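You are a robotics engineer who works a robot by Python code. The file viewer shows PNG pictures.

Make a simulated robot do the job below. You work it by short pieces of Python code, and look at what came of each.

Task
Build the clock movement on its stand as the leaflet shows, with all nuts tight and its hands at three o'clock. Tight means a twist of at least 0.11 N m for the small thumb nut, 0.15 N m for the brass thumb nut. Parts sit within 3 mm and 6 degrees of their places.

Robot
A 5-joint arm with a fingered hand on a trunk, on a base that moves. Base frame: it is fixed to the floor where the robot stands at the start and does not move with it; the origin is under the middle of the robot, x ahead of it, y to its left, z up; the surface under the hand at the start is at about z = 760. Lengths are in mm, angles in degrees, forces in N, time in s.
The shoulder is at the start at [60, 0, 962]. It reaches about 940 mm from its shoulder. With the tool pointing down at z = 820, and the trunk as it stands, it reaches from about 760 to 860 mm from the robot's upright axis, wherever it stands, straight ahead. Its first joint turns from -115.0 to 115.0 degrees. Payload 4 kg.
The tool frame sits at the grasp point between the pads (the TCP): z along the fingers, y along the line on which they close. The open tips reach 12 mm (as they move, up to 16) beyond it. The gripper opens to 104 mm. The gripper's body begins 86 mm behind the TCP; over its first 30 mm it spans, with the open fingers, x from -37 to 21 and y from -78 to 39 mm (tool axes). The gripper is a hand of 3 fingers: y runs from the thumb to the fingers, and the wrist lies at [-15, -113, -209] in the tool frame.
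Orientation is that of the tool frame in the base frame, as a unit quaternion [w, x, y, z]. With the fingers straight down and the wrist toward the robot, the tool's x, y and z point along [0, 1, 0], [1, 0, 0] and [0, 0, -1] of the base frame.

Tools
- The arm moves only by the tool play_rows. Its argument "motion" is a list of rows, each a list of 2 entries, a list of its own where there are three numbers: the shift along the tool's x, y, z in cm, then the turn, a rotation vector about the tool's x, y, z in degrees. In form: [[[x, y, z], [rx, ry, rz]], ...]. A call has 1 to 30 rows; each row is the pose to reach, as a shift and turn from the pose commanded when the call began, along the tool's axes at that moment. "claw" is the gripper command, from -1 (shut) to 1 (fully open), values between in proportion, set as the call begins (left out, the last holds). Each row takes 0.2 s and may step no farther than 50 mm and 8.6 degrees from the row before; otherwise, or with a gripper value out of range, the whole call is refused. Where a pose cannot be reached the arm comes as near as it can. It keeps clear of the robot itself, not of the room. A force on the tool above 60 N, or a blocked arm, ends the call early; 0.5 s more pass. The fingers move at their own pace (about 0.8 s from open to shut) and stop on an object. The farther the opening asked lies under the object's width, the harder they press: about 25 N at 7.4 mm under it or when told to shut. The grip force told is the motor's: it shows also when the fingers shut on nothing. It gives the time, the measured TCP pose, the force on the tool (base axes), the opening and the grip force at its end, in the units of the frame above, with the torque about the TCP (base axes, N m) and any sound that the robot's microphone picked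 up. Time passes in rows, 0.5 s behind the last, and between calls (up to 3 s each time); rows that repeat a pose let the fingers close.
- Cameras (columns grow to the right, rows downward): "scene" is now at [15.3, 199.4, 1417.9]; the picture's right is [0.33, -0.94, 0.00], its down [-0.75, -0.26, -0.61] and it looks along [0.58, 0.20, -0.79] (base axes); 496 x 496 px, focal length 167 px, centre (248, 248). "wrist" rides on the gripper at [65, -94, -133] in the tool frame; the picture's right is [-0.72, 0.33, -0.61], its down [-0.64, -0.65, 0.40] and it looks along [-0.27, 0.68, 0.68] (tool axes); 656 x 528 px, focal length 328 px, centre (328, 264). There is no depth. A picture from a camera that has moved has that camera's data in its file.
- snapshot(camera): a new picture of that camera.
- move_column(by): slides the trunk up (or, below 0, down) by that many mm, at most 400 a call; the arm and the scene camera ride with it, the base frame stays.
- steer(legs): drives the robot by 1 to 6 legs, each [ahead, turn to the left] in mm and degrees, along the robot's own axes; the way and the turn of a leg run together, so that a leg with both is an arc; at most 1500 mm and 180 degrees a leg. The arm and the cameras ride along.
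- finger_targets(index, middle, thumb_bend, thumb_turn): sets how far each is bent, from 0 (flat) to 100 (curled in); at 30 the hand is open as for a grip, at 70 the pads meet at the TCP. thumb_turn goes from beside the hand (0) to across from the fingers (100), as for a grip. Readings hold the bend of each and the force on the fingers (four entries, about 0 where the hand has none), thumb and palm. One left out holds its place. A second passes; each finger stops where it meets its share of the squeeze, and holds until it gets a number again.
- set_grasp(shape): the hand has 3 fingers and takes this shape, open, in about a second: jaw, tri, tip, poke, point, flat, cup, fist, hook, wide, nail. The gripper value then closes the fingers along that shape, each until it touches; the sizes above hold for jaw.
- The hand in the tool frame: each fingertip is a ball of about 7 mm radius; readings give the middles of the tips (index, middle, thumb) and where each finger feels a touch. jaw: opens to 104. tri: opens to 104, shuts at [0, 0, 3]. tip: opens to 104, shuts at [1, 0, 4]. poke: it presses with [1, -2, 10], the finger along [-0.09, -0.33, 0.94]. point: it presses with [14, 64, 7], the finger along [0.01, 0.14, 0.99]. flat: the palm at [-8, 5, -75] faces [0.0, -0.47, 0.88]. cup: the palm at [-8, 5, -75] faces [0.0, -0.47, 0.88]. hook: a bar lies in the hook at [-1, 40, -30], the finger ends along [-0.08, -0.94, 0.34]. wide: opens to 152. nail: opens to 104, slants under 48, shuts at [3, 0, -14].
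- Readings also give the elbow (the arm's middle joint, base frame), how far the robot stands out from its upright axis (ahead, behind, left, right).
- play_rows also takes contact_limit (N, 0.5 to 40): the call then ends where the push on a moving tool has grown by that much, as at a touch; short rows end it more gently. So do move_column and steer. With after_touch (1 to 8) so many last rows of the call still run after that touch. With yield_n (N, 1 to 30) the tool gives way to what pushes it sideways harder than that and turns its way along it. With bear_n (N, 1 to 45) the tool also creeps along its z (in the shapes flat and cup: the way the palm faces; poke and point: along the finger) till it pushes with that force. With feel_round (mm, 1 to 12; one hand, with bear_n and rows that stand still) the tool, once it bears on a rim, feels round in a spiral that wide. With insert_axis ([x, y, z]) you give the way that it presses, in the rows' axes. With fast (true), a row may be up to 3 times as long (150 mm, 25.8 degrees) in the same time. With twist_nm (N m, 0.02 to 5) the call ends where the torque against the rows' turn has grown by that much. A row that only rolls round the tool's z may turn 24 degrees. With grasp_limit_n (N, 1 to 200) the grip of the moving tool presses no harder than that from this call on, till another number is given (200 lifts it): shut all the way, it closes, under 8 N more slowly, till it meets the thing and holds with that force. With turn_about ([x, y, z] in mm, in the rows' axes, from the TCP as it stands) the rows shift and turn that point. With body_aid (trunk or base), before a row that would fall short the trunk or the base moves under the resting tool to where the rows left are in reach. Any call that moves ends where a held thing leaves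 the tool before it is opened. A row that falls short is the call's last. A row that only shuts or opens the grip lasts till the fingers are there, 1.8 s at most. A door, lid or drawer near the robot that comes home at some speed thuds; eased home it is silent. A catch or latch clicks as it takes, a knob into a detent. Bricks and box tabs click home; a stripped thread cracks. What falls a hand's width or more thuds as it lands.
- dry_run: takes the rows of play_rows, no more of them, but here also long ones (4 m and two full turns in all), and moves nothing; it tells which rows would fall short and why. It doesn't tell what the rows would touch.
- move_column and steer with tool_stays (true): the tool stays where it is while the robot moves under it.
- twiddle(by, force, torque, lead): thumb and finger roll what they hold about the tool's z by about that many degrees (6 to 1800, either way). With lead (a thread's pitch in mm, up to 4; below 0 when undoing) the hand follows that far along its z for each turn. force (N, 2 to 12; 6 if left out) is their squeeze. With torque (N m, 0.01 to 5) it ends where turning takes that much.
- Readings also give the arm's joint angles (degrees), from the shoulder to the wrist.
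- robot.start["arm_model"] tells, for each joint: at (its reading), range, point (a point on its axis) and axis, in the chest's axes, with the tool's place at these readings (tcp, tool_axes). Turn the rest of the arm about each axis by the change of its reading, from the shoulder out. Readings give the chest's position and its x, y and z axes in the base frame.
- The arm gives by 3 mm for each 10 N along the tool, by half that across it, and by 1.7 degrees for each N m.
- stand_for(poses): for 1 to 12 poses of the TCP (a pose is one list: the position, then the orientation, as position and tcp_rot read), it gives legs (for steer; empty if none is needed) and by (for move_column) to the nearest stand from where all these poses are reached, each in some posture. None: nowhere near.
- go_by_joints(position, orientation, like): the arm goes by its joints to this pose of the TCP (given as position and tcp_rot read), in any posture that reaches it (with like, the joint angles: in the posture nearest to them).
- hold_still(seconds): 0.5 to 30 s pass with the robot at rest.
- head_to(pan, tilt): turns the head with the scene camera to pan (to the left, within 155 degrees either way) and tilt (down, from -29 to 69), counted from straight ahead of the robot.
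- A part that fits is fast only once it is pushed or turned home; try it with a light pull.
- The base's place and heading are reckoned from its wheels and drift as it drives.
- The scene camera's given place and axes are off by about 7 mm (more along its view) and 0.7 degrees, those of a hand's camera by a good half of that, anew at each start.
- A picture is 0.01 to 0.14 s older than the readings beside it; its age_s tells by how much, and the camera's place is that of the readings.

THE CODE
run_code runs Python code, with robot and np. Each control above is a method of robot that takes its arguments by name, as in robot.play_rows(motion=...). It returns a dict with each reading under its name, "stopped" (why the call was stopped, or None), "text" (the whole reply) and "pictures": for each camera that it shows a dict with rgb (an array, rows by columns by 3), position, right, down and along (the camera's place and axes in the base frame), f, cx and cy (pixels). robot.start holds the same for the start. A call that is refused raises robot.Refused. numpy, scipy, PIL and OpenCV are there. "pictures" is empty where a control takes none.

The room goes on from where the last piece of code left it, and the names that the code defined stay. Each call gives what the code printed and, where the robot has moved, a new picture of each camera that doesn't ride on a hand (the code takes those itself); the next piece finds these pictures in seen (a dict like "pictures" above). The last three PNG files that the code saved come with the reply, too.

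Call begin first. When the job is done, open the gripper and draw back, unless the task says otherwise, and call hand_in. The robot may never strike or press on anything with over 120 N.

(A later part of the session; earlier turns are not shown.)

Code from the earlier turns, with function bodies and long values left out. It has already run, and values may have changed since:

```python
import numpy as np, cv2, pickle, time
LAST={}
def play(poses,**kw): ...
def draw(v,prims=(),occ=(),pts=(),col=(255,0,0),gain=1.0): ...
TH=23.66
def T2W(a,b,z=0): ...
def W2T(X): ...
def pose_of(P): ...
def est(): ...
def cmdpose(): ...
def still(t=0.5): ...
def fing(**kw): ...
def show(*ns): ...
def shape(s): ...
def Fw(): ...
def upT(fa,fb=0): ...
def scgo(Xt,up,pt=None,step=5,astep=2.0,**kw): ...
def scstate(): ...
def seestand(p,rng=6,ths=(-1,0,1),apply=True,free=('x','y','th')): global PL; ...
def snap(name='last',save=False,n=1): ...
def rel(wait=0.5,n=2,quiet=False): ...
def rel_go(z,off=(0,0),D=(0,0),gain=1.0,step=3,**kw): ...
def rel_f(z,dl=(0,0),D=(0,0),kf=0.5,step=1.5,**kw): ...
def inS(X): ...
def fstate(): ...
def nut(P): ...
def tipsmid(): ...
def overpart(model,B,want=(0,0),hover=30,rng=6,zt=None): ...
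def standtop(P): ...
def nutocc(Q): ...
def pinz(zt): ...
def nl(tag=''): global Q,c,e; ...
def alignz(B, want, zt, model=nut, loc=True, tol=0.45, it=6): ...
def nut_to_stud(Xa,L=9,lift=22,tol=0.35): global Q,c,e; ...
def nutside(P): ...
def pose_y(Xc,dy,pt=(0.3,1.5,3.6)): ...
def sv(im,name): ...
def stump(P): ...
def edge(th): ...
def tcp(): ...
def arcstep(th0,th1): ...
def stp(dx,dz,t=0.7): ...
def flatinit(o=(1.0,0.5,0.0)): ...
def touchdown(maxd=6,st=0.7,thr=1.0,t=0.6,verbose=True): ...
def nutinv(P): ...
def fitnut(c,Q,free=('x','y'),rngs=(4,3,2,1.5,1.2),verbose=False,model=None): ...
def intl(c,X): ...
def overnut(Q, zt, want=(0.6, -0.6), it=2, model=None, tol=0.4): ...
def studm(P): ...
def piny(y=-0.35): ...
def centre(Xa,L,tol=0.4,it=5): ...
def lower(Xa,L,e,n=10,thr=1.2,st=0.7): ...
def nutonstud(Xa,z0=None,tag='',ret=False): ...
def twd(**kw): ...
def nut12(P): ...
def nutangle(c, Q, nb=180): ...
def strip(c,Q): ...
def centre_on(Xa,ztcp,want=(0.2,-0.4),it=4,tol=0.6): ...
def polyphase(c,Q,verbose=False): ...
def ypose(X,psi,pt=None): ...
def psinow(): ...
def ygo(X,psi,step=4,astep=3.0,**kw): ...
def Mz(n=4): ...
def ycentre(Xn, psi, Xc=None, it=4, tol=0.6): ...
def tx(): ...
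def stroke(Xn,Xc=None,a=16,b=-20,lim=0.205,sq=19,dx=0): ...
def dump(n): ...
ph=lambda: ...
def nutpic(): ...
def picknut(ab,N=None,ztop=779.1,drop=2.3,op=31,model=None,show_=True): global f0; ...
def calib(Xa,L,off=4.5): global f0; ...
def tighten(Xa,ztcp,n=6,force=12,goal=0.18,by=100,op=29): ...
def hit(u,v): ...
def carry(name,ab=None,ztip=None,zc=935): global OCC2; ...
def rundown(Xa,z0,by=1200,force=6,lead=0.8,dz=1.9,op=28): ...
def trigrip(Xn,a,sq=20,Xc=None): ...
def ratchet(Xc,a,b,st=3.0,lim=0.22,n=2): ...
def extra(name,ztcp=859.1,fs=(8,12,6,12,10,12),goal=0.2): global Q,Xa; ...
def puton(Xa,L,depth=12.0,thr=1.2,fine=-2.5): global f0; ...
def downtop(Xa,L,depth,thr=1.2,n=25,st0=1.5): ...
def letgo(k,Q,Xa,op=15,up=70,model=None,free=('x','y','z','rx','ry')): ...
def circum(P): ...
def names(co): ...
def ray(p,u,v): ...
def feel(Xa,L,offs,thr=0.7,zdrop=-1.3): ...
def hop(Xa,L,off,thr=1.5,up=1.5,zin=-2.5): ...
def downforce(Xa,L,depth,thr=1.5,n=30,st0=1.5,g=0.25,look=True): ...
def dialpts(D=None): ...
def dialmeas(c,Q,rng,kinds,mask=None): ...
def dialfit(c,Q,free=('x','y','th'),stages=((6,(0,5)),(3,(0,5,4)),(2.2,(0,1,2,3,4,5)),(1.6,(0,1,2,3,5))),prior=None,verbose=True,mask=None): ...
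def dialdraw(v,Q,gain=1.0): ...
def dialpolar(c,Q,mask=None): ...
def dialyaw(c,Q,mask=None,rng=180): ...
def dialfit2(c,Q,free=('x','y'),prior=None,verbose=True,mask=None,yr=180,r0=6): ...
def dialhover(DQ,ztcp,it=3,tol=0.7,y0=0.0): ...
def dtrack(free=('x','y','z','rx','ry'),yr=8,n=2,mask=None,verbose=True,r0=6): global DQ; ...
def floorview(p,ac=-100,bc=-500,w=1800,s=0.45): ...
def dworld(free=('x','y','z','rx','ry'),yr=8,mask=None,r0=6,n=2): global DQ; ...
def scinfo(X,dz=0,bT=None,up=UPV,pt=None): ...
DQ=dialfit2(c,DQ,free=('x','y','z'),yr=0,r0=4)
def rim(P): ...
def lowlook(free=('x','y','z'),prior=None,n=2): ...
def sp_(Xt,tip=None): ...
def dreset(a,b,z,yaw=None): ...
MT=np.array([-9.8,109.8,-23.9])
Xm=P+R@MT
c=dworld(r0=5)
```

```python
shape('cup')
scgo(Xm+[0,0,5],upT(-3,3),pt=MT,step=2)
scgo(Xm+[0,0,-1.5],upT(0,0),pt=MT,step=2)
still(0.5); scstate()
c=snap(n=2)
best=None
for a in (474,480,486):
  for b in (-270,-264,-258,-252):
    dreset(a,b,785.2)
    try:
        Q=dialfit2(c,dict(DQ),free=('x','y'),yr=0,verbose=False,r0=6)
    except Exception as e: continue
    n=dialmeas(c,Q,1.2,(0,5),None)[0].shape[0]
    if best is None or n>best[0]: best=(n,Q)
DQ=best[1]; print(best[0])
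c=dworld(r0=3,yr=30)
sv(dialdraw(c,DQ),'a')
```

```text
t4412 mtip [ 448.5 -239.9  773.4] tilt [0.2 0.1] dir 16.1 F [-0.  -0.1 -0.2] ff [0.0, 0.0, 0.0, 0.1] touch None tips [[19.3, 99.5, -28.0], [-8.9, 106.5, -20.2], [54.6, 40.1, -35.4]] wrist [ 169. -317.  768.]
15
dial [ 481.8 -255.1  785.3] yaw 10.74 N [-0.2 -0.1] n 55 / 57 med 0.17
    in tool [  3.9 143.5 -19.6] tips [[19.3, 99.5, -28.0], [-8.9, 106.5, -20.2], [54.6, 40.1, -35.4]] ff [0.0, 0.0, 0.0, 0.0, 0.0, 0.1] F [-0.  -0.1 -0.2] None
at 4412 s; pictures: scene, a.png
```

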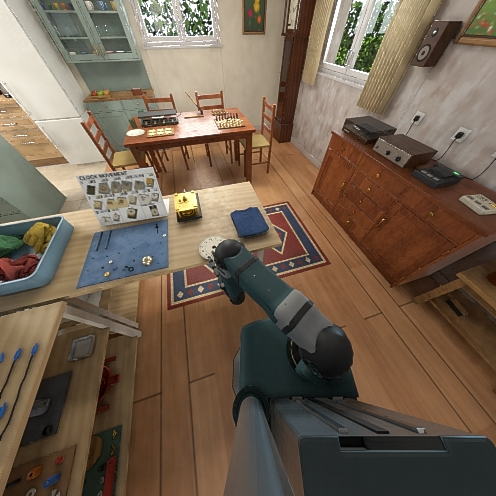

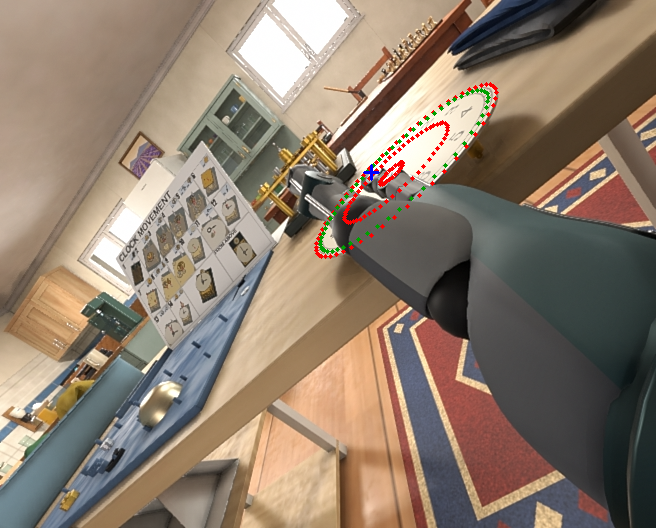

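```python
P,R=est(); Xin=P+R@MT; fdv=R@np.array([0,0.807,0.59]); fdv[2]=0; fdv/=np.linalg.norm(fdv)
r=scgo(Xin-fdv*85,upT(0,0),pt=MT,step=5,contact_limit=4); print(r['stopped']); scstate()
def watch(n,dt=0.5):
    for i in range(n):
        still(dt); print('   ',LAST['bend'][:2],LAST['fingertips'][:2],LAST['finger forces'][:2],LAST.get('touch'),Fw().round(1),LAST['grip_force'])
play([cmdpose()],grasp_limit_n=4)
fing(index=14); watch(10,1.0)
```

```text
None
t4416 mtip [ 364.7 -257.6  772.4] tilt [0.2 0.1] dir 18.6 F [ 0.5 -0.3  0.1] ff [0.0, 0.0, 0.0, 0.0] touch None tips [[19.3, 99.5, -28.0], [-8.9, 106.5, -20.2], [54.6, 40.1, -35.4]] wrist [  89. -347.  767.]
{'index': 14} -> [1.0, 0.0, 75.0, 25.0] ff [0.0, 0.1, 0.0, 0.0, 0.0, 0.0] gf 0.2 tips [[9.6, 95.1, -24.9], [-8.9, 106.5, -20.2], [54.6, 40.1, -35.4]] touch None F [-1.2, 0.2, 0.3] None
    [4.0, 0.0] [[9.7, 92.8, -21.8], [-8.9, 106.5, -20.2]] [0.0, 0.1] None [ 0.  0. -0.] 0.1
    [7.0, 0.0] [[9.6, 90.1, -19.9], [-8.9, 106.5, -20.2]] [0.0, 0.0] None [ 0.1  0.  -0. ] 0.0
    [9.0, 0.0] [[9.8, 87.4, -16.9], [-8.9, 106.5, -20.2]] [0.0, 0.1] None [-0.   0.1  0.1] 0.1
    [12.0, 0.0] [[9.2, 83.4, -14.3], [-8.9, 106.5, -20.2]] [0.0, 0.0] None [ 0.1 -0.1 -0. ] 0.2
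    [14.0, 0.0] [[8.5, 82.0, -11.9], [-8.9, 106.5, -20.2]] [0.1, 0.0] None [ 0.1 -0.   0.1] 0.0
    [16.0, 0.0] [[8.6, 78.7, -8.7], [-8.9, 106.5, -20.2]] [0.0, 0.1] None [-0.1  0.   0. ] 0.2
    [14.0, 0.0] [[9.2, 80.1, -7.2], [-8.9, 106.5, -20.2]] [0.1, 0.0] None [ 0.1 -0.2 -0.1] 0.1
    [17.0, 0.0] [[8.1, 76.5, -5.7], [-8.9, 106.5, -20.2]] [0.0, 0.1] None [0.2 0.1 0.3] 0.0
    [17.0, 0.0] [[7.8, 76.4, -5.7], [-8.9, 106.5, -20.2]] [0.0, 0.0] None [ 0.1 -0.2  0.4] 0.0
    [19.0, 0.0] [[8.2, 72.8, -3.8], [-8.9, 106.5, -20.2]] [0.0, 0.0] None [0. 0. 0.] 0.0
at 4427 s; pictures: scene
```

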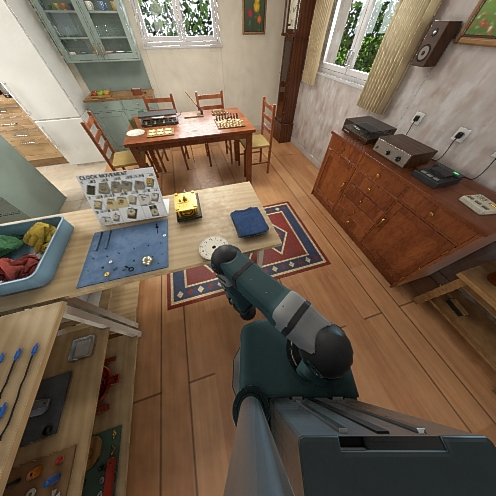

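```python
watch(10,2.0)
play([cmdpose()],grasp_limit_n=200)
watch(8,0.5)
```

```text
[20.0, 0.0] [[8.1, 72.5, -3.4], [-8.7, 107.2, -20.4]] [0.1, 0.0] None [-0.1 -0.1 -0. ] 0.0
    [18.0, 0.0] [[8.2, 77.0, -7.0], [-8.7, 107.2, -20.4]] [0.1, 0.0] None [-0.1 -0.1 -0.2] 0.0
    [18.0, 0.0] [[8.2, 77.0, -7.0], [-8.7, 107.2, -20.4]] [0.0, 0.0] None [0.1 0.1 0.2] 0.1
    [18.0, 0.0] [[8.2, 77.0, -7.0], [-8.7, 107.2, -20.4]] [0.0, 0.0] None [ 0.  -0.1 -0. ] 0.0
    [18.0, 0.0] [[8.2, 77.0, -7.0], [-8.7, 107.2, -20.4]] [0.0, 0.0] None [ 0.2 -0.1 -0.1] 0.2
    [18.0, 0.0] [[8.2, 77.0, -7.0], [-8.7, 107.2, -20.4]] [0.1, 0.0] None [-0.1  0.1 -0. ] 0.0
    [18.0, 0.0] [[8.2, 77.0, -7.0], [-8.7, 107.2, -20.4]] [0.0, 0.0] None [ 0.2 -0.1 -0.1] 0.0
    [18.0, 0.0] [[8.2, 77.0, -7.0], [-8.7, 107.2, -20.4]] [0.0, 0.0] None [-0.2  0.1 -0.1] 0.1
    [18.0, 0.0] [[8.2, 77.0, -7.0], [-8.7, 107.2, -20.4]] [0.1, 0.0] None [ 0.1 -0.  -0. ] 0.0
    [18.0, 0.0] [[8.2, 77.0, -7.0], [-8.7, 107.2, -20.4]] [0.0, 0.0] None [ 0.2 -0.1  0. ] 0.0
    [13.0, 0.0] [[9.5, 81.1, -9.2], [-8.7, 107.2, -20.4]] [0.0, 0.0] None [ 0.  -0.3 -0.1] 0.1
    [13.0, 0.0] [[9.5, 81.1, -9.2], [-8.7, 107.2, -20.4]] [0.1, 0.0] None [-0.1 -0.2  0.4] 0.0
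    [13.0, 0.0] [[9.5, 81.1, -9.2], [-8.7, 107.2, -20.4]] [0.0, 0.0] None [-0.   0.2  0.3] 0.1
    [13.0, 0.0] [[9.5, 81.1, -9.2], [-8.7, 107.2, -20.4]] [0.1, 0.0] None [ 0.3  0.2 -0. ] 0.0
    [13.0, 0.0] [[9.5, 81.1, -9.2], [-8.7, 107.2, -20.4]] [0.1, 0.0] None [0.2 0.4 0.4] 0.1
    [13.0, 0.0] [[9.5, 81.1, -9.2], [-8.7, 107.2, -20.4]] [0.0, 0.0] None [-0.1  0.1  0.3] 0.1
    [13.0, 0.0] [[9.5, 81.1, -9.2], [-8.7, 107.2, -20.4]] [0.1, 0.0] None [0.3 0.2 0. ] 0.1
    [13.0, 0.0] [[9.5, 81.1, -9.2], [-8.7, 107.2, -20.4]] [0.0, 0.0] None [0.5 0.1 0.1] 0.1
at 4452 s; pictures: scene
```

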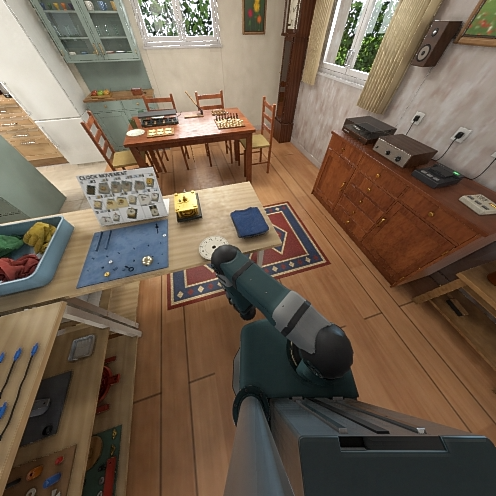

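```python
shape('cup'); still(0.5); print(LAST['fingertips'])
play([cmdpose()],grasp_limit_n=4)
c=dworld(r0=4,yr=8)
o,Rd=pose_of(DQ); print(W2T(o), DQ['th']-TH)
Dyaw=np.radians(10.7)
def dial2w(a,b,z):
    o,Rd=pose_of(DQ); X=o+Rd@np.array([a,b,0.]); X[2]=z; return X
MT=np.array(LAST['fingertips'][1]); 
Xg=dial2w(-25,21,773.6)
print(W2T(Xg))
fdv=T2W(np.cos(np.radians(11)),np.sin(np.radians(11)),0)
r=scgo(Xg-fdv*90,upT(0,0),pt=MT,step=5,contact_limit=4); print(r['stopped']); scstate()
r=scgo(Xg-fdv*40,upT(0,0),pt=MT,step=5,contact_limit=4); print(r['stopped']); scstate()
c=dworld(r0=4,yr=8)
r=scgo(Xg,upT(0,0),pt=MT,step=4,contact_limit=4); print(r['stopped']); scstate()
c=dworld(r0=4,yr=8)
print('COM s,p',sp_(intl(c,pose_of(DQ)[0])))
sv(dialdraw(c,DQ),'a')
```

```text
[[19.0, 96.6, -26.4], [-9.6, 108.3, -21.9], [54.6, 40.1, -35.4]]
dial [ 486.5 -255.1  783.8] yaw 2.74 N [-0.5 -0.9] n 12 / 12 med 0.14
    in tool [  4.3 218.7  29.3] tips [[19.0, 96.6, -26.4], [-9.6, 108.3, -21.9], [54.6, 40.1, -35.4]] ff [0.1, 0.0, 0.1, 0.1, 0.0, 0.0] F [0.4 0.3 0. ] None
[ 486.55 -255.13  783.75] 3.38781885046156
[ 460.35 -235.64  773.6 ]
None
t4455 mtip [ 371.3 -253.3  773. ] tilt [0.2 0.1] dir 18.9 F [ 0.2 -1.1 -0.1] ff [0.1, 0.1, 0.0, 0.0] touch None tips [[19.0, 96.6, -26.4], [-9.6, 108.3, -21.9], [54.6, 40.1, -35.4]] wrist [  95. -342.  769.]
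None
t4457 mtip [ 420.6 -243.5  771.7] tilt [ 0.  -0.2] dir 17.3 F [0.1 0.2 0.3] ff [0.1, 0.0, 0.0, 0.1] touch None tips [[19.0, 96.6, -26.4], [-9.6, 108.3, -21.9], [54.6, 40.1, -35.4]] wrist [ 142. -324.  766.]
dial [ 482.2 -255.4  785. ] yaw 10.74 N [-0.1  0.4] n 35 / 38 med 0.16
    in tool [  4.6 169.9  -6.9] tips [[19.0, 96.6, -26.4], [-9.6, 108.3, -21.9], [54.6, 40.1, -35.4]] ff [0.1, 0.0, 0.0, 0.0, 0.0, 0.1] F [0.1 0.2 0.3] None
None
t4460 mtip [ 459.5 -236.6  772.1] tilt [0.1 0.2] dir 16.1 F [-0.2  0.3 -0.1] ff [0.0, 0.0, 0.0, 0.0] touch None tips [[19.0, 96.6, -26.4], [-9.6, 108.3, -21.9], [54.6, 40.1, -35.4]] wrist [ 179. -311.  768.]
dial [ 481.1 -256.   785.5] yaw 10.74 N [0.1 0.4] n 64 / 64 med 0.13
    in tool [  5.1 136.  -29.9] tips [[19.0, 96.6, -26.4], [-9.6, 108.3, -21.9], [54.6, 40.1, -35.4]] ff [0.0, 0.0, 0.1, 0.0, 0.0, 0.0] F [-0.2  0.3 -0.1] None
COM s,p [ 17.6 -22.8]
at 4460 s; pictures: scene, a.png
```

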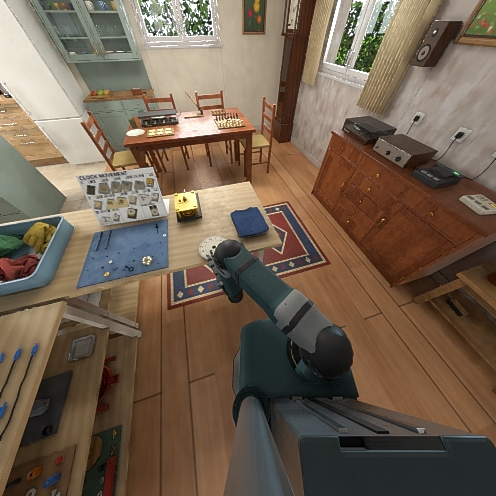

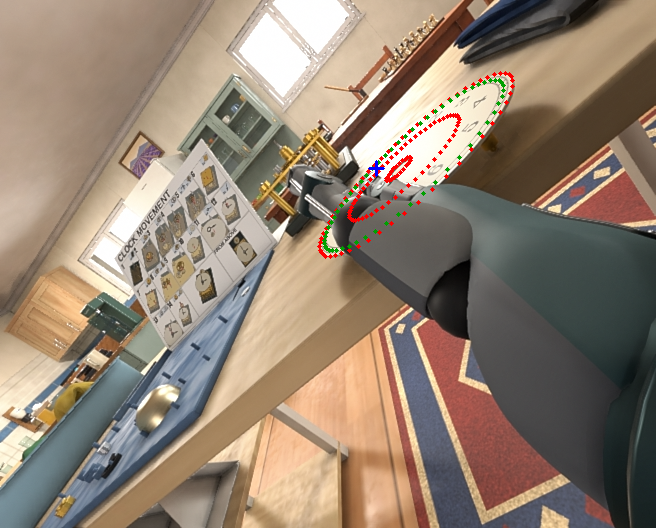

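```python
Xg=dial2w(-27,22,775.0); print(W2T(Xg))
r=scgo(Xg,upT(0,0),pt=MT,step=4,contact_limit=4); print(r['stopped']); scstate()
c=dworld(r0=4,yr=8)
print('COM s,p',sp_(intl(c,pose_of(DQ)[0])))
r=scgo(Xg,upT(1.5,-8),pt=MT,step=4,contact_limit=4); print(r['stopped']); scstate()
fing(index=11); watch(8,2.0)
c=dworld(r0=4,yr=8)
sv(dialdraw(c,DQ),'a')
```

```text
[ 450.24 -239.77  775.  ]
None
t4461 mtip [ 450.2 -240.8  773.5] tilt [0.2 0.1] dir 16.2 F [-0.9  0.7  0.5] ff [0.0, 0.0, 0.0, 0.1] touch None tips [[19.0, 96.6, -26.4], [-9.6, 108.3, -21.9], [54.6, 40.1, -35.4]] wrist [ 170. -316.  769.]
dial [ 480.3 -255.   785.5] yaw 10.83 N [0.  0.3] n 51 / 52 med 0.12
    in tool [  3.4 142.  -21.8] tips [[19.0, 96.6, -26.4], [-9.6, 108.3, -21.9], [54.6, 40.1, -35.4]] ff [0.0, 0.0, 0.0, 0.0, 0.0, 0.1] F [-0.9  0.7  0.5] None
COM s,p [ 27.3 -19.8]
None
t4462 mtip [ 450.1 -239.6  774.1] tilt [ 1.4 -8.1] dir 16.4 F [ 0.3  0.2 -0.2] ff [0.0, 0.2, 0.0, 0.1] touch None tips [[19.0, 96.6, -26.4], [-9.6, 108.3, -21.9], [54.6, 40.1, -35.4]] wrist [ 170. -315.  765.]
{'index': 11} -> [6.0, 0.0, 75.0, 25.0] ff [0.0, 0.1, 0.1, 0.0, 0.1, 0.0] gf 0.1 tips [[10.6, 90.2, -17.0], [-9.6, 108.3, -21.9], [54.6, 40.1, -35.4]] touch None F [0.2, -0.5, 0.9] None
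    [9.0, 0.0] [[10.7, 85.9, -13.0], [-9.6, 108.3, -21.9]] [0.0, 0.0] None [-0.3  0.  -0.1] 0.1
    [9.0, 0.0] [[10.7, 85.9, -13.0], [-9.6, 108.3, -21.9]] [0.2, 0.0] None [0.1 0.  0.3] 0.1
    [9.0, 0.0] [[10.7, 85.9, -13.0], [-9.6, 108.3, -21.9]] [0.0, 0.0] None [-0.1  0.1  0.1] 0.1
    [9.0, 0.0] [[10.7, 85.9, -13.0], [-9.6, 108.3, -21.9]] [0.1, 0.1] None [ 0.  -0.2 -0. ] 0.1
    [9.0, 0.0] [[10.7, 85.9, -13.0], [-9.6, 108.3, -21.9]] [0.1, 0.0] None [-0.2 -0.  -0. ] 0.0
    [9.0, 0.0] [[10.7, 85.9, -13.0], [-9.6, 108.3, -21.9]] [0.0, 0.0] None [ 0.2 -0.   0.1] 0.0
    [9.0, 0.0] [[10.7, 85.9, -13.0], [-9.6, 108.3, -21.9]] [0.0, 0.0] None [-0.  -0.   0.1] 0.0
    [9.0, 0.0] [[10.7, 85.9, -13.0], [-9.6, 108.3, -21.9]] [0.0, 0.1] None [-0.2  0.1  0.2] 0.1
dial [ 482.1 -255.5  785.5] yaw 10.77 N [-0.   0.2] n 62 / 63 med 0.13
    in tool [  5.1 143.2 -21. ] tips [[10.7, 85.9, -13.0], [-9.6, 108.3, -21.9], [54.6, 40.1, -35.4]] ff [0.0, 0.1, 0.0, 0.0, 0.0, 0.0] F [-0.2  0.1  0.2] None
at 4479 s; pictures: scene, a.png
```

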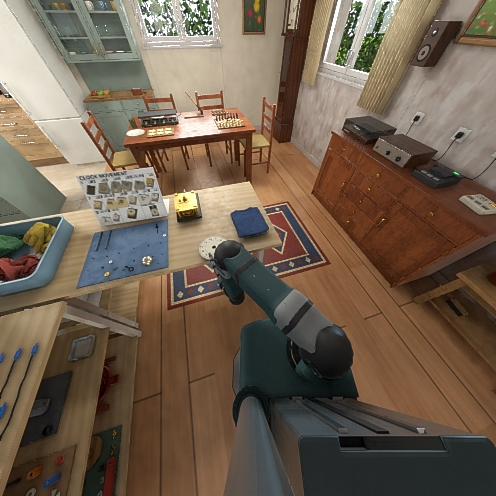

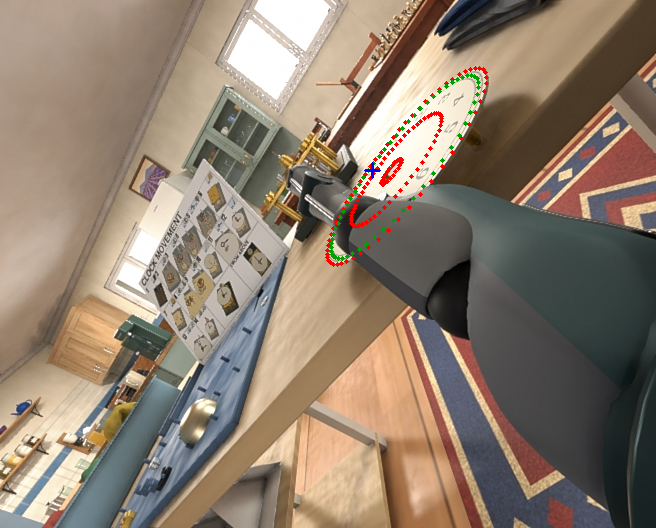

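```python
fing(index=14); watch(4,2.0)
Xg=Xg+T2W(0,1.5,0)
for dz,fa,fb in ((1,0,-3),(3,0,0),(5,1,3),(7,2,6)):
    scgo(Xg+[0,0,dz],upT(-fa,fb),pt=MT,step=2)
    still(0.5); scstate()
    c=dworld(r0=4)
sv(dialdraw(c,DQ),'a')
```

```text
{'index': 14} -> [11.0, 0.0, 75.0, 25.0] ff [0.0, 0.0, 0.1, 0.1, 0.1, 0.1] gf 0.2 tips [[8.7, 82.2, -10.9], [-9.6, 108.3, -21.9], [54.6, 40.1, -35.4]] touch None F [-0.1, -0.1, -0.1] None
    [11.0, 0.0] [[8.7, 82.2, -10.9], [-9.6, 108.3, -21.9]] [0.1, 0.0] None [-0.1  0.1  0. ] 0.0
    [11.0, 0.0] [[8.7, 82.2, -10.9], [-9.6, 108.3, -21.9]] [0.1, 0.1] None [-0.1  0.  -0.1] 0.1
    [11.0, 0.0] [[8.7, 82.2, -10.9], [-9.6, 108.3, -21.9]] [0.0, 0.1] None [-0.1  0.1  0. ] 0.1
    [11.0, 0.0] [[8.7, 82.2, -10.9], [-9.6, 108.3, -21.9]] [0.1, 0.1] None [-0.   0.2  0. ] 0.0
t4490 mtip [ 449.7 -238.6  774. ] tilt [ 0.3 -3. ] dir 16.4 F [-0.  -0.2  0. ] ff [0.1, 0.0, 0.1, 0.0] touch None tips [[8.7, 82.2, -10.9], [-9.6, 108.3, -21.9], [54.6, 40.1, -35.4]] wrist [ 170. -314.  766.]
dial [ 482.2 -255.4  784.8] yaw 10.61 N [-0.   0.3] n 62 / 62 med 0.13
    in tool [  3.2 144.8 -22.4] tips [[8.7, 82.2, -10.9], [-9.6, 108.3, -21.9], [54.6, 40.1, -35.4]] ff [0.1, 0.0, 0.0, 0.1, 0.1, 0.0] F [-0.  -0.2  0. ] None
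t4491 mtip [ 449.5 -239.7  775.8] tilt [0.3 0.1] dir 16.3 F [ 0.2  0.3 -0.4] ff [0.1, 0.4, 0.0, 0.1] touch [None, [-0.7, 68.5, -50.7], None] tips [[8.7, 82.2, -10.9], [-9.6, 108.3, -21.9], [54.6, 40.1, -35.4]] wrist [ 170. -315.  772.]
dial [ 480.8 -255.5  785.4] yaw 10.64 N [ 0.5 -0.2] n 62 / 63 med 0.13
    in tool [  0.7 143.8 -23. ] tips [[8.7, 82.2, -10.9], [-9.6, 108.3, -21.9], [54.6, 40.1, -35.4]] ff [0.1, 0.4, 0.1, 0.0, 0.0, 0.1] F [ 0.2  0.3 -0.4] [None, [-0.7, 68.5, -50.7], None]
t4492 mtip [ 449.8 -239.2  778.9] tilt [-1.  3.] dir 16.3 F [-0.3 -0.4 -0.4] ff [0.3, 0.8, 0.0, 0.1] touch [None, [-2.4, 69.0, -51.6], None] tips [[8.7, 82.2, -10.9], [-9.6, 108.3, -21.9], [54.6, 40.1, -35.4]] wrist [ 170. -315.  772.]
dial [ 481.2 -256.   786.4] yaw 10.16 N [ 1.  -1.3] n 62 / 63 med 0.13
    in tool [ -2.7 144.7 -23.4] tips [[8.7, 82.2, -10.9], [-9.6, 108.3, -21.9], [54.6, 40.1, -35.4]] ff [0.3, 0.8, 0.1, 0.0, 0.0, 0.1] F [-0.3 -0.4 -0.4] [None, [-2.4, 69.0, -51.6], None]
t4494 mtip [ 448.5 -239.4  778.5] tilt [-1.8  5.9] dir 16.3 F [ 0.3 -0.2 -0.9] ff [0.7, 1.5, 0.0, 0.0] touch [[1.4, 68.2, -26.5], [-2.6, 69.5, -51.1], None] tips [[8.7, 82.2, -10.9], [-11.1, 107.8, -22.5], [54.6, 40.1, -35.4]] wrist [ 170. -315.  774.]
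dial [ 481.2 -254.8  786.3] yaw 10.48 N [1.5 0.5] n 54 / 55 med 0.13
    in tool [ -5.4 144.6 -22.9] tips [[8.7, 82.2, -10.9], [-11.1, 107.8, -22.5], [54.6, 40.1, -35.4]] ff [0.7, 1.5, 0.0, 0.1, 0.0, 0.0] F [ 0.3 -0.2 -0.9] [[1.4, 68.2, -26.5], [-2.6, 69.5, -51.1], None]
at 4494 s; pictures: scene, a.png
```

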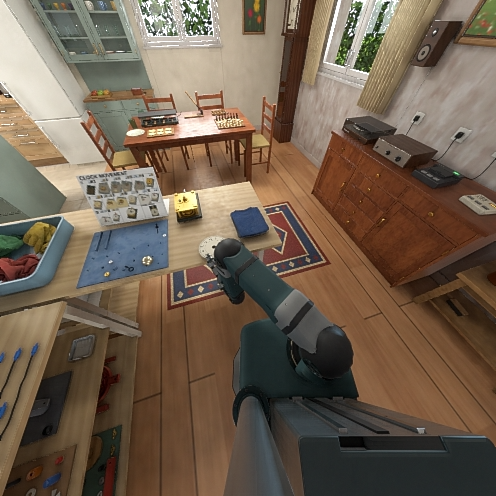

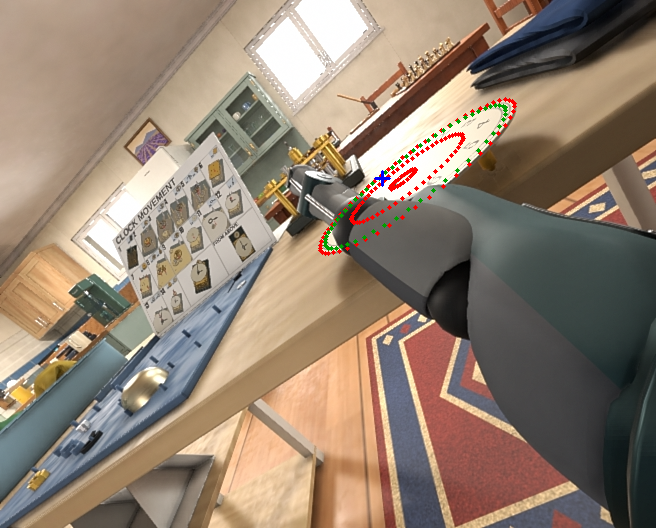

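```python
for dz,fa,fb in ((8,3.5,6.5),(9,5,7),(10,6.5,7.5),(11,8,8)):
    scgo(Xg+[0,0,dz],upT(-fa,fb),pt=MT,step=2)
    still(0.5); scstate()
    c=dworld(r0=4)
sv(dialdraw(c,DQ),'a')
```

```text
t4495 mtip [ 449.7 -239.1  780.5] tilt [-3.1  6.3] dir 16.3 F [ 0.2  0.4 -0.4] ff [0.9, 1.8, 0.0, 0.1] touch [[1.6, 64.9, -24.7], [-4.3, 94.2, -31.8], None] tips [[9.4, 80.1, -9.6], [-10.7, 108.2, -21.1], [54.6, 40.1, -35.4]] wrist [ 170. -316.  769.]
dial [ 480.5 -254.8  786.9] yaw 10.48 N [1.5 0.5] n 45 / 46 med 0.18
    in tool [ -7.2 143.8 -22.5] tips [[9.4, 80.1, -9.6], [-10.7, 108.2, -21.1], [54.6, 40.1, -35.4]] ff [0.9, 1.8, 0.1, 0.1, 0.0, 0.1] F [ 0.2  0.4 -0.4] [[1.6, 64.9, -24.7], [-4.3, 94.2, -31.8], None]
t4496 mtip [ 450.4 -239.9  780. ] tilt [-4.8  6.7] dir 16.3 F [ 0.2  0.1 -1. ] ff [0.7, 1.7, 0.0, 0.1] touch [[1.8, 67.3, -28.6], [-3.8, 94.8, -32.5], None] tips [[8.8, 81.4, -10.0], [-11.8, 109.0, -21.8], [54.6, 40.1, -35.4]] wrist [ 171. -316.  762.]
dial [ 491.8 -256.5  783.8] yaw 6.48 N [-0.  -0.8] n 16 / 18 med 0.13
    in tool [-12.7 154.5 -18.7] tips [[8.8, 81.4, -10.0], [-11.8, 109.0, -21.8], [54.6, 40.1, -35.4]] ff [0.7, 1.7, 0.0, 0.0, 0.0, 0.1] F [ 0.2  0.1 -1. ] [[1.8, 67.3, -28.6], [-3.8, 94.8, -32.5], None]
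t4497 mtip [ 449.5 -235.3  778.7] tilt [-6.1  7.5] dir 16.3 F [ 0.2 -0.1 -1.3] ff [1.0, 2.2, 0.1, 0.1] touch [[2.0, 63.7, -24.2], [-4.6, 93.1, -30.0], None] tips [[10.4, 77.5, -7.3], [-12.7, 106.3, -18.6], [54.6, 40.1, -35.4]] wrist [ 171. -315.  757.]
dial [ 482.2 -252.   785.2] yaw 9.48 N [ 0.5 -0.3] n 39 / 39 med 0.16
    in tool [-11.2 143.4 -20. ] tips [[10.4, 77.5, -7.3], [-12.7, 106.3, -18.6], [54.6, 40.1, -35.4]] ff [1.0, 2.2, 0.0, 0.0, 0.1, 0.1] F [ 0.2 -0.1 -1.3] [[2.0, 63.7, -24.2], [-4.6, 93.1, -30.0], None]
t4499 mtip [ 450.6 -238.2  779.5] tilt [-7.8  7.8] dir 16.3 F [-0.2 -0.1 -1.1] ff [1.3, 2.6, 0.0, 0.0] touch [[1.9, 65.8, -30.3], [-6.3, 95.6, -33.0], None] tips [[8.0, 82.5, -9.5], [-13.5, 108.1, -21.3], [54.6, 40.1, -35.4]] wrist [ 172. -315.  750.]
dial [ 482.3 -255.6  785.2] yaw 8.98 N [ 0.6 -0.6] n 36 / 38 med 0.15
    in tool [-13.7 144.9 -23. ] tips [[8.0, 82.5, -9.5], [-13.5, 108.1, -21.3], [54.6, 40.1, -35.4]] ff [1.3, 2.6, 0.0, 0.1, 0.0, 0.0] F [-0.2 -0.1 -1.1] [[1.9, 65.8, -30.3], [-6.3, 95.6, -33.0], None]
at 4499 s; pictures: scene, a.png
```

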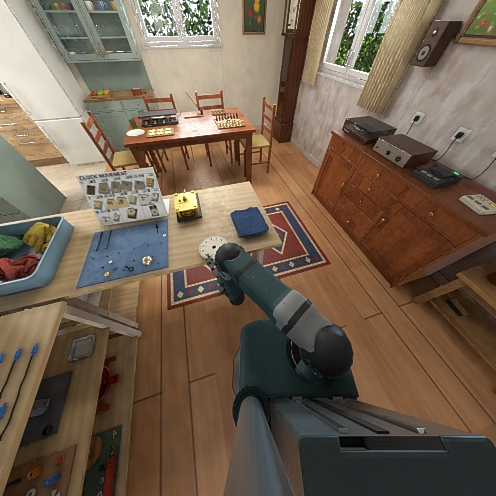

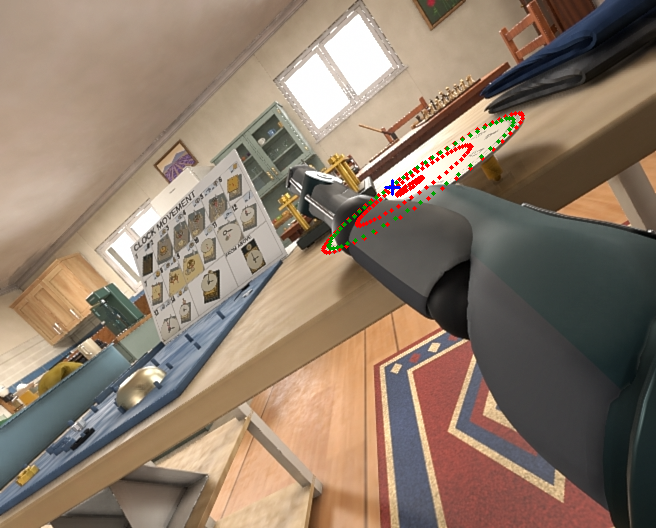

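```python
for dz,fa,fb in ((13,8,8),(15,8,8),(17,8,8),(19,8,8)):
    scgo(Xg+[0,0,dz],upT(-fa,fb),pt=MT,step=2)
    still(0.5); scstate()
    DQ['z']+=1.2
    c=dworld(r0=4)
sv(dialdraw(c,DQ),'a')
```

```text
t4500 mtip [ 451.2 -237.5  780. ] tilt [-7.8  7.8] dir 16.3 F [ 0.   0.  -1.3] ff [1.3, 2.5, 0.0, 0.0] touch [[2.4, 65.1, -30.6], [-8.4, 108.9, -21.6], None] tips [[7.6, 80.3, -8.4], [-15.5, 107.8, -20.5], [54.6, 40.1, -35.4]] wrist [ 173. -315.  753.]
dial [ 480.8 -254.5  786.6] yaw 10.48 N [ 1.3 -1.2] n 25 / 26 med 0.14
    in tool [-14.8 142.9 -22.4] tips [[7.6, 80.3, -8.4], [-15.5, 107.8, -20.5], [54.6, 40.1, -35.4]] ff [1.3, 2.5, 0.0, 0.0, 0.0, 0.0] F [ 0.   0.  -1.3] [[2.4, 65.1, -30.6], [-8.4, 108.9, -21.6], None]
t4502 mtip [ 450.6 -238.4  782.3] tilt [-7.8  7.8] dir 16.2 F [ 0.1 -0.1 -1. ] ff [0.9, 2.2, 0.0, 0.0] touch [[1.8, 62.9, -24.4], [-8.0, 95.1, -33.1], None] tips [[9.3, 78.6, -7.7], [-15.4, 107.2, -20.5], [54.6, 40.1, -35.4]] wrist [ 172. -315.  755.]
dial [ 479.9 -255.3  786.8] yaw 10.48 N [-0.  -1.7] n 20 / 22 med 0.12
    in tool [-16.  141.6 -22.8] tips [[9.3, 78.6, -7.7], [-15.4, 107.2, -20.5], [54.6, 40.1, -35.4]] ff [0.9, 2.2, 0.1, 0.0, 0.0, 0.0] F [ 0.1 -0.1 -1. ] [[1.8, 62.9, -24.4], [-8.0, 95.1, -33.1], None]
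t4504 mtip [ 450.1 -238.1  783.5] tilt [-7.7  7.9] dir 16.3 F [ 0.2  0.4 -1.3] ff [0.9, 2.0, 0.1, 0.1] touch [[1.5, 65.5, -27.7], [-7.6, 95.7, -32.9], None] tips [[9.4, 81.3, -9.0], [-15.3, 107.8, -20.8], [54.6, 40.1, -35.4]] wrist [ 172. -315.  757.]
Traceback (most recent call last):
  File "code424", line 5, in <module>
    c=dworld(r0=4)
  File "code394", line 3, in dworld
    c=snap(n=n); DQ=dialfit2(c,DQ,free=free,yr=yr,mask=mask,r0=r0);
                    ~~~~~~~~^^^^^^^^^^^^^^^^^^^^^^^^^^^^^^^^^^^^^^
  File "code384", line 22, in dialfit2
    th=Q['th']; Q=_df(c,Q,free=free,stages=((1.6,(0,1,2,3,5)),),prior=prior,verbose=verbose,mask=mask)
                  ~~~^^^^^^^^^^^^^^^^^^^^^^^^^^^^^^^^^^^^^^^^^^^^^^^^^^^^^^^^^^^^^^^^^^^^^^^^^^^^^^^^^
  File "code383", line 49, in dialfit
    r=abs(s.fun[:len(Pp)]); dialfit.med=np.median(r); dialfit.n=(r<0.6).sum(); dialfit.K=K; dialfit.d=d
          ^
UnboundLocalError: cannot access local variable 's' where it is not associated with a value
at 4504 s; pictures: scene
```

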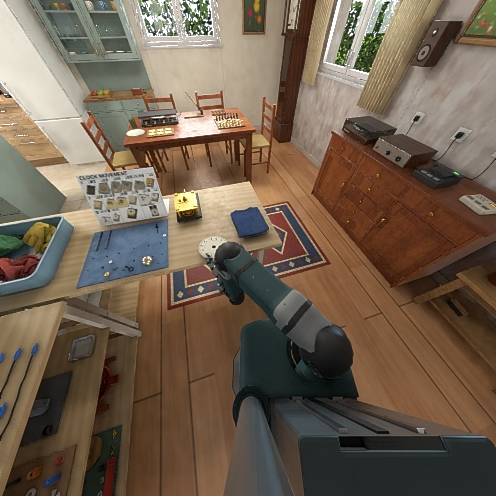

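```python
play([cmdpose()],grasp_limit_n=7.5)
watch(6,0.7)
c=snap(n=2); sv(draw(c),'a')
```

```text
[13.0, 0.0] [[9.5, 80.8, -9.0], [-17.1, 106.4, -19.9]] [1.0, 2.1] [[2.0, 63.6, -26.8], [-9.5, 95.6, -33.2], None] [ 0.1  0.  -1.3] 1.7
    [14.0, 0.0] [[6.5, 78.9, -8.1], [-17.1, 106.4, -19.9]] [1.1, 2.4] [[1.7, 63.9, -26.6], [-10.4, 108.2, -21.0], None] [-0.1 -0.  -0.7] 1.5
    [14.0, 0.0] [[11.3, 80.6, -9.8], [-15.8, 108.5, -21.6]] [0.3, 1.0] [None, [-7.2, 96.0, -33.9], None] [-0.  -0.3 -1. ] 0.5
    [14.0, 0.0] [[8.0, 80.5, -8.9], [-17.0, 106.8, -21.3]] [1.0, 2.3] [[0.7, 64.9, -29.0], [-9.4, 96.0, -32.4], None] [ 0.2  0.  -1.2] 1.6
    [13.0, 0.0] [[8.9, 82.0, -9.9], [-16.2, 107.2, -21.1]] [0.9, 2.0] [[3.4, 65.6, -29.9], [-8.5, 96.4, -33.9], None] [-0.3 -0.  -1. ] 1.6
    [15.0, 0.0] [[11.4, 80.5, -9.8], [-16.1, 107.8, -21.1]] [0.3, 1.1] [[3.7, 65.4, -30.5], [-7.8, 96.0, -34.1], None] [ 0.   0.  -1.2] 1.0
at 4509 s; pictures: scene, a.png
```

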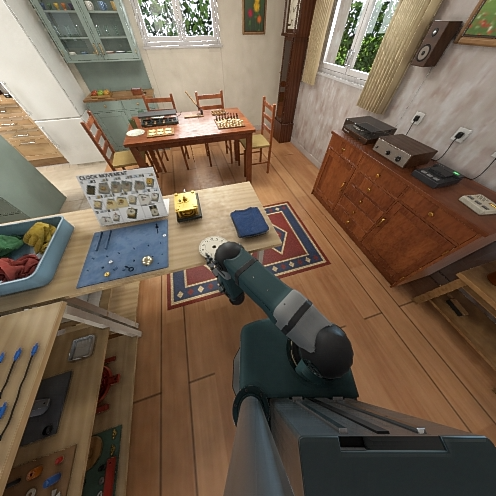

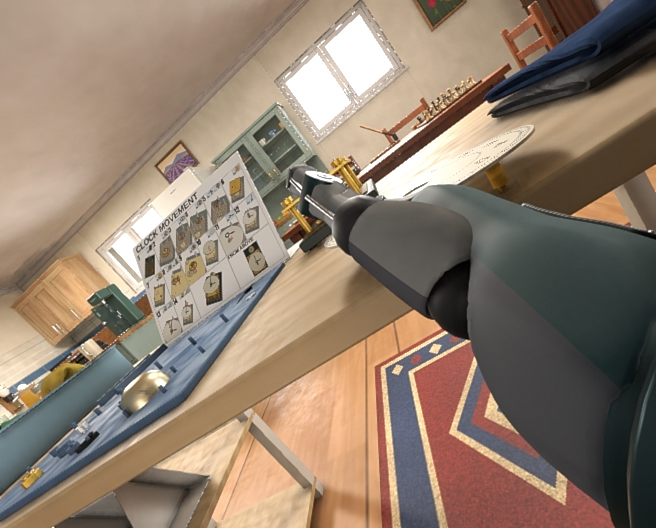

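```python
play([cmdpose()],grasp_limit_n=4)
scgo(Xg+[0,0,8],upT(-4,5),pt=MT,step=3)
scgo(Xg+[0,0,1],upT(0,-2),pt=MT,step=3)
shape('cup')
still(0.5); scstate()
def dfind(a0,b0,rng=8):
    global DQ
    c=snap(n=2); best=None
    for a in np.arange(a0-rng,a0+rng+1,4):
      for b in np.arange(b0-rng,b0+rng+1,4):
        dreset(a,b,785.2)
        try:
            Q=dialfit2(c,dict(DQ),free=('x','y'),yr=0,verbose=False,r0=5)
        except Exception as e: continue
        n=dialmeas(c,Q,1.5,(0,5),None)[0].shape[0]
        if best is None or n>best[0]: best=(n,Q)
    DQ=best[1]; print(best[0])
    return dworld(r0=3,yr=30)
c=dfind(481,-255)
sv(dialdraw(c,DQ),'a')
```

```text
t4514 mtip [ 449.6 -241.5  774.3] tilt [-0.  -1.7] dir 16.4 F [-0.  -0.1 -0.4] ff [0.0, 0.1, 0.0, 0.0] touch None tips [[19.2, 99.0, -27.8], [-9.9, 109.8, -24.3], [54.6, 40.1, -35.4]] wrist [ 170. -315.  767.]
19
dial [ 480.  -256.9  784.7] yaw 7.43 N [0.  0.4] n 53 / 53 med 0.13
    in tool [  2.1 143.8 -24.5] tips [[19.2, 99.0, -27.8], [-9.9, 109.8, -24.3], [54.6, 40.1, -35.4]] ff [0.0, 0.1, 0.0, 0.0, 0.0, 0.0] F [-0.  -0.1 -0.4] None
at 4514 s; pictures: scene, a.png
```

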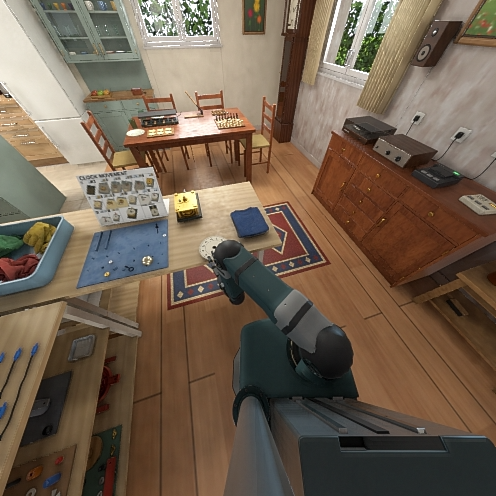

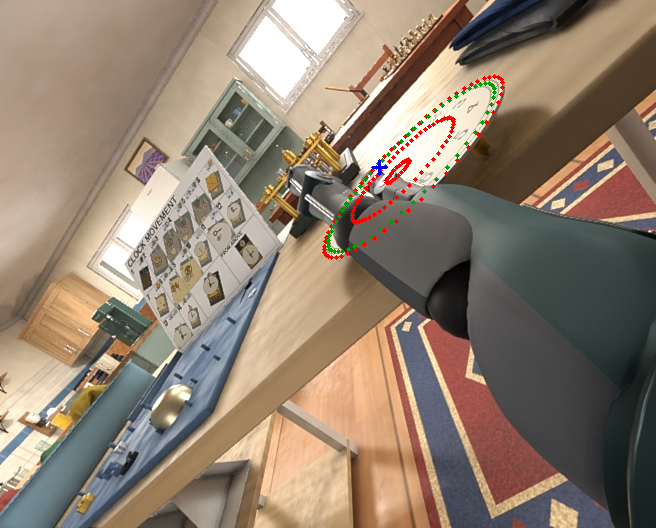

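```python
P,R=est(); MT=np.array(LAST['fingertips'][1]); Xin=P+R@MT
r=scgo(Xin-fdv*95+[0,0,-0.5],upT(0,0),pt=MT,step=5,contact_limit=4); print(r['stopped']); scstate()
for n in ['ygo','ypose','ik','fk','gojoint','goto','leg','column','baseT','shoulderT','pickwheel','closelift','trigrip','reloc','jq','est','letgo','downforce','sethold','heldpar']:
    try:
        show(n)
    except Exception as e:
        print(n,'ERR',e)
print([(j['range']) for j in robot.start['arm_model']['joints']] if 'joints' in robot.start['arm_model'] else robot.start['arm_model'])
```

```text
None
t4518 mtip [ 355.8 -260.3  772.9] tilt [0.1 0.2] dir 19.4 F [-0.9  0.5  0.3] ff [0.0, 0.0, 0.0, 0.1] touch None tips [[19.2, 99.0, -27.8], [-9.9, 109.8, -24.3], [54.6, 40.1, -35.4]] wrist [  80. -348.  769.]
## ygo (X, psi, step=4, astep=3.0, **kw) q=ypose(X,psi); P=fk(q)#0; R=#1; return gojoint(*(q),**dict(('step', 'astep'):step,astep)+kw) 

## ypose (X, psi, pt=None) d=np.array([np.cos(np.radians(psi)),np.sin(np.radians(psi)),0]); NOT_NONE pt ->L232; <PP>->L234; L232:; L234:; q=ikup(X,d,pt,ut=np.array([]+(0, 1.0, 0)))#0; e=#1; if (e<0.5) ->L314; LOAD_ASSERTION_ERROR ; RAISE_VARARGS ; L314:; return q 

## ik (pos, zdir=(0, 0, -1), q0=None, ch=None, vtool=(0, 0, 1)) zdir=np.array(zdir,float); zdir=(zdir/=np.linalg.norm(zdir)); vt=np.array(vtool,float); vt=(vt/=np.linalg.norm(vt)); NOT_NONE q0 ->L306; <jq()>->L356; L306:; L356:; q0=np.clip(np.array(q0,float),(LO+0.01),(HI-0.01)); f={p=fk(q,ch)#0; R=#1; return np.r_[((p-pos),(300*((R@vt)-zdir)))]}; s=least_squares(f,q0,bounds=(LO,HI)); return (s.x,np.linalg.norm(s.fun)) 

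## fk (q, ch=None) if ch ->L38; ch; L38:; c=chest()#0; C=#1; p=fk_chest(q)#0; R=#1; return ((c+(C@p)),(C@R)) 

## gojoint (q1, step=25, astep=4.5, **kw) q0=jq(); q1=np.array(q1,float); N=40; L118:; i=each(range((N+1))); app fk((q0+(((q1-q0)*i)/N))); ->L118; L172:; []; i=i; P=?; dm=(max({?; L12:; i=each(.0); YIELD_VALUE ; np.linalg.norm((P[(i+1)][0]-P[i][0])); ->L12; L124:; ?; return None; RERAISE }<range(N)>)*N); am=(max({?; L12:; i=each(.0); YIELD_VALUE ; np.degrees(Rot.from_matrix((P[(i+1)][1]@P[i][1].T)).magnitude()); ->L12; L190:; ?; return None; RERAISE }<range(N)>)*N); n=int(max(1,np.ceil((dm/step)),np.ceil((am/astep)))); L492:; i=each(range(1,(n+1))); app fk((q0+(((q1-q0)*i)/n))); ->L492; L546:; []; i=runposes; return ?(*(i),**{}+kw); ?; i=?; RERAISE ; ?; i=?; RERAISE  

## goto (p1, zdir=(0, 0, -1), step=25, quiet=False, **kw) r=runposes(*(line(p1,zdir,step)),**{}+kw); if quiet ->L82; brief(r); L82:; return r 

## leg (d, t=0, quiet=False, **kw) t0=LAST['clock']; b0=baseT(); w0=base().copy(); r=upd(robot.steer(*(),**{'legs',[[float(d),float(t)]]}+kw)); CMD['p']=None; w1=base(); dh=wrap((w1[2]-w0[2])); shiftG((0.035*dh),np.zeros(3),np.r_[(((w0[:2]+w1[:2])/2),0)]); b1=baseT(); if quiet ->L692; print('leg',round(d,1),round(t,1),'->',b1.round(1),('moved %.1f %.1f'%(np.linalg.norm((b1-b0)[:2]),wrap((b1[2]-b0[2])))),('dt %.1f'%(LAST['clock']-t0)),r['stopped']); L692:; return r 

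## column (by, **kw) r=upd(robot.move_column(*(),**{'by',float(by)}+kw)); CMD['p']=None; print('chest',r['chest position'],r['stopped']); return r 

## baseT () b=base(); t=W2T([b[0],b[1],0]); return np.array([t[0],t[1],wrap((b[2]-TH))]) 

## shoulderT () return W2T((chest()[0]+(chest()[1]@[]+(60, 0, 0)))) 

## pickwheel (k, depth=3.5, force=5, want=(-0.3, 1.0), op=22, hover=40) B=WH[k]; X=pose_of(B)[0]; claw(cw(op),3); goto((X+[]+(0, 0, 110)),quiet=True); goto((X+[0,0,hover]),step=15,quiet=True); still(); Q=seepart(wheel,B,rng=8)#0; p=#1; print('moved',W2T((pose_of(Q)[0]-X))); B=Q; t=intool(p,pose_of(Q)[0]); d=(toolof(p)[1]@np.r_[((t[:2]-want),0)]); d[2]=-(t[2]-13); nudge(d,step=10); Q=align(wheel,B,np.array(want),tol=0.9,it=2)#0; p=#1; t=intool(p,pose_of(Q)[0]); r=nudge([0,0,-(t[2]+depth)],step=4,contact_limit=2.5); ifnot r['stopped'] ->L646; LOAD_ASSERTION_ERROR ; RAISE_VARARGS ; L646:; Q=align(wheel,Q,np.array(want),tol=0.8,it=3)#0; p=#1; return (Q,p) 

## closelift (Q, force=5, lift=14, model=None, free=('x', 'y', 'z', 'rx', 'ry')) if model ->L30; model; L30:; model=wheel; still(); sethold(model,dict(Q,rx=0,ry=0),snap()); r=claw(-1,10,grasp_limit_n=force); print(wtxt(r)); r=nudge([0,0,lift],step=3); r=still(1.5); print(wtxt(r)); c=snap(n=2); heldfit(c,free,rngs=(6, 5, 4, 3, 2, 1.5)); Q=heldfit(c,free,verbose=True); print(HELD['o'],HELD['R'][(:,2)]); return (Q,c) 

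## trigrip (Xn, a, sq=20, Xc=None) claw(cw(31),3,grasp_limit_n=5); CMD['p']=None; NOT_NONE Xc ->L70; <Xn>->L72; L70:; L72:; X1=Xc; z=max(4,((est()[0]+(est()[1]@PP))[2]-X1[2])); ygo((X1+[0,0,z]),psinow()); ygo((X1+[0,0,z]),(psi0+a)); ygo((X1+[]+(0, 0, 4)),(psi0+a)); Xc=ycentre(Xn,(psi0+a),Xc,it=3,tol=0.8)#0; c=#1; Q=#2; claw(-1,8,grasp_limit_n=5); L408:; f=each((10,15,sq)); claw(-1,3,grasp_limit_n=f); still(0.5); print('  sq',f,LAST['grip_force'],Fw().round(1),LAST['finger forces'],LAST.get('touch'),LAST['moment']); if (np.linalg.norm(Fw())>8) ->L708; ->L408; L708:; ?; return Xc; L714:; ?; return Xc 

## reloc (model, par, p, rng=30, ths=(-1.5, 0, 1.5), apply=True, free=('x', 'y', 'th')) Q=coarse(model,par,p,rng,ths=ths); Q=fitmodel(model,Q,list(free),[p],sig=None,rngs=(4, 3, 2, 1.5, 1.2))#0; cs=#1; dt=np.array([(par['x']-Q['x']),(par['y']-Q['y']),0]); dth=(par.get('th',0)-Q.get('th',0)); print('shift',W2T(dt),('%.2f'%dth)); ifnot apply ->L504; ab=np.array([Q['x'],Q['y'],0]); shiftG(dth,dt,ab); R=Rz(dth); p.update(mkcam((((R@(p['position']-ab))+ab)+dt),(R@camR(p)))); L504:; return Q 

## jq () L54:; i=each(JI); app LAST['joint angles'][i]; ->L54; L88:; []; i=np.array; return ?(i,float); ?; i=?; RERAISE  

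## est () P=fk(jq())#0; R=#1; P2=cur()#0; R2=#1; return (((0.75*(P+[]+(0, 0, 0.4)))+(0.25*P2)),R) 

## letgo (k, Q, Xa, op=15, up=70, model=None, free=('x', 'y', 'z', 'rx', 'ry')) if model ->L30; model; L30:; model=wheel; claw(cw(op),5); r=nudge([]+(0, 0, 16),step=4,contact_limit=3); if r['stopped'] ->L154; nudge([0,0,(up-16)],step=12,contact_limit=4); L154:; still(0.6); c=snap(n=3); ifnot ('L' in Q) ->L260; <wheelocc(Q)>->L262; L260:; L262:; locate(c,standtop,SP,extra=()); Q=fitmodel(model,dict(Q,rx=0,ry=0),list(free),[c],sig=None,rngs=(3, 2, 1.5, 1.2))#0; cs=#1; print(k,'rest',W2T((pose_of(Q)[0]-(Xa*[]+(1, 1, 0))))); DONE[k]=dict(Q); return (Q,c) 

## downforce (Xa, L, depth, thr=1.5, n=30, st0=1.5, g=0.25, look=True) L24:; i=each(range(n)); F=(Fw()-f0); ifnot look ->L138; c=look_held(*(Xa,[]+(0, 0, 0)),**{}+KW)#0; Q=#1; e=#2; zb=(e[2]-L); L138:; print(('   zb %.1f'%zb),'F',F.round(2)); big=(np.linalg.norm(F[:2])>1.5); ifnot (F[2]>thr) ->L390; if big ->L390; still(1.0); F=(Fw()-f0); ifnot (F[2]>(0.8*thr)) ->L390; ?; ->L730; L390:; if (np.linalg.norm(F)>8) ->L478; ifnot (zb<(-depth-2.5)) ->L482; L478:; ?; ->L730; L482:; ifnot big ->L518; ifnot ((i%3)<2) ->L518; <0>->L542; L518:; ifnot (zb>(-depth+2.5)) ->L540; <st0>->L542; L540:; L542:; st=0.8; d=((T2W(F[0],F[1],0)*g)*(np.linalg.norm(F[:2])>0.6)); nudge((d+[0,0,-st]),step=2); still(0.6); ->L24; L726:; ?; L730:; return (c,Q,e) 

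## sethold (model, Q, c) P=toolof(c)#0; R=#1; o=pose_of(Q)#0; Ro=#1; HELD.update(model=model,par=dict(Q),o=(R.T@(o-P)),R=(R.T@Ro)); return None 

## heldpar (c=None) _IF_NONE c ->L30; <toolof(c)>->L48; L30:; L48:; P=est()#0; R=#1; return setpose(HELD['par'],(P+(R@HELD['o'])),(R@HELD['R'])) 

{'at': [-1.04, 0.66, 0.0, 107.07, 0.0, 35.28, 0.85], 'range': [[-112.0, 112.0], [-18.0, 155.0], [0.0, 0.0], [2.0, 147.0], [0.0, 0.0], [-115.0, 115.0], [-172.0, 172.0]], 'point': [[60.0, -0.1, -99.9], [60.0, -0.1, 0.1], [61.2, -0.1, 101.9], [101.2, 0.6, 339.0], [220.7, 2.8, 340.0], [450.4, 7.0, 266.6], [492.5, 7.8, 210.7]], 'axis': [[0.0, 0.0001, -1.0], [-0.0182, 0.9998, 0.0001], [0.0, 0.0, 0.0], [-0.0182, 0.9998, 0.0001], [0.0, 0.0, 0.0], [-0.0182, 0.9998, 0.0001], [0.6017, 0.011, -0.7987]], 'slides': [False, False, False, False, False, False, False], 'tcp': [563.7, 24.7, 57.5], 'tool_axes': [[-0.0064, 0.9999, 0.009], [1.0, 0.0064, -0.0001], [-0.0002, 0.009, -1.0]]}
at 4518 s; pictures: scene
```

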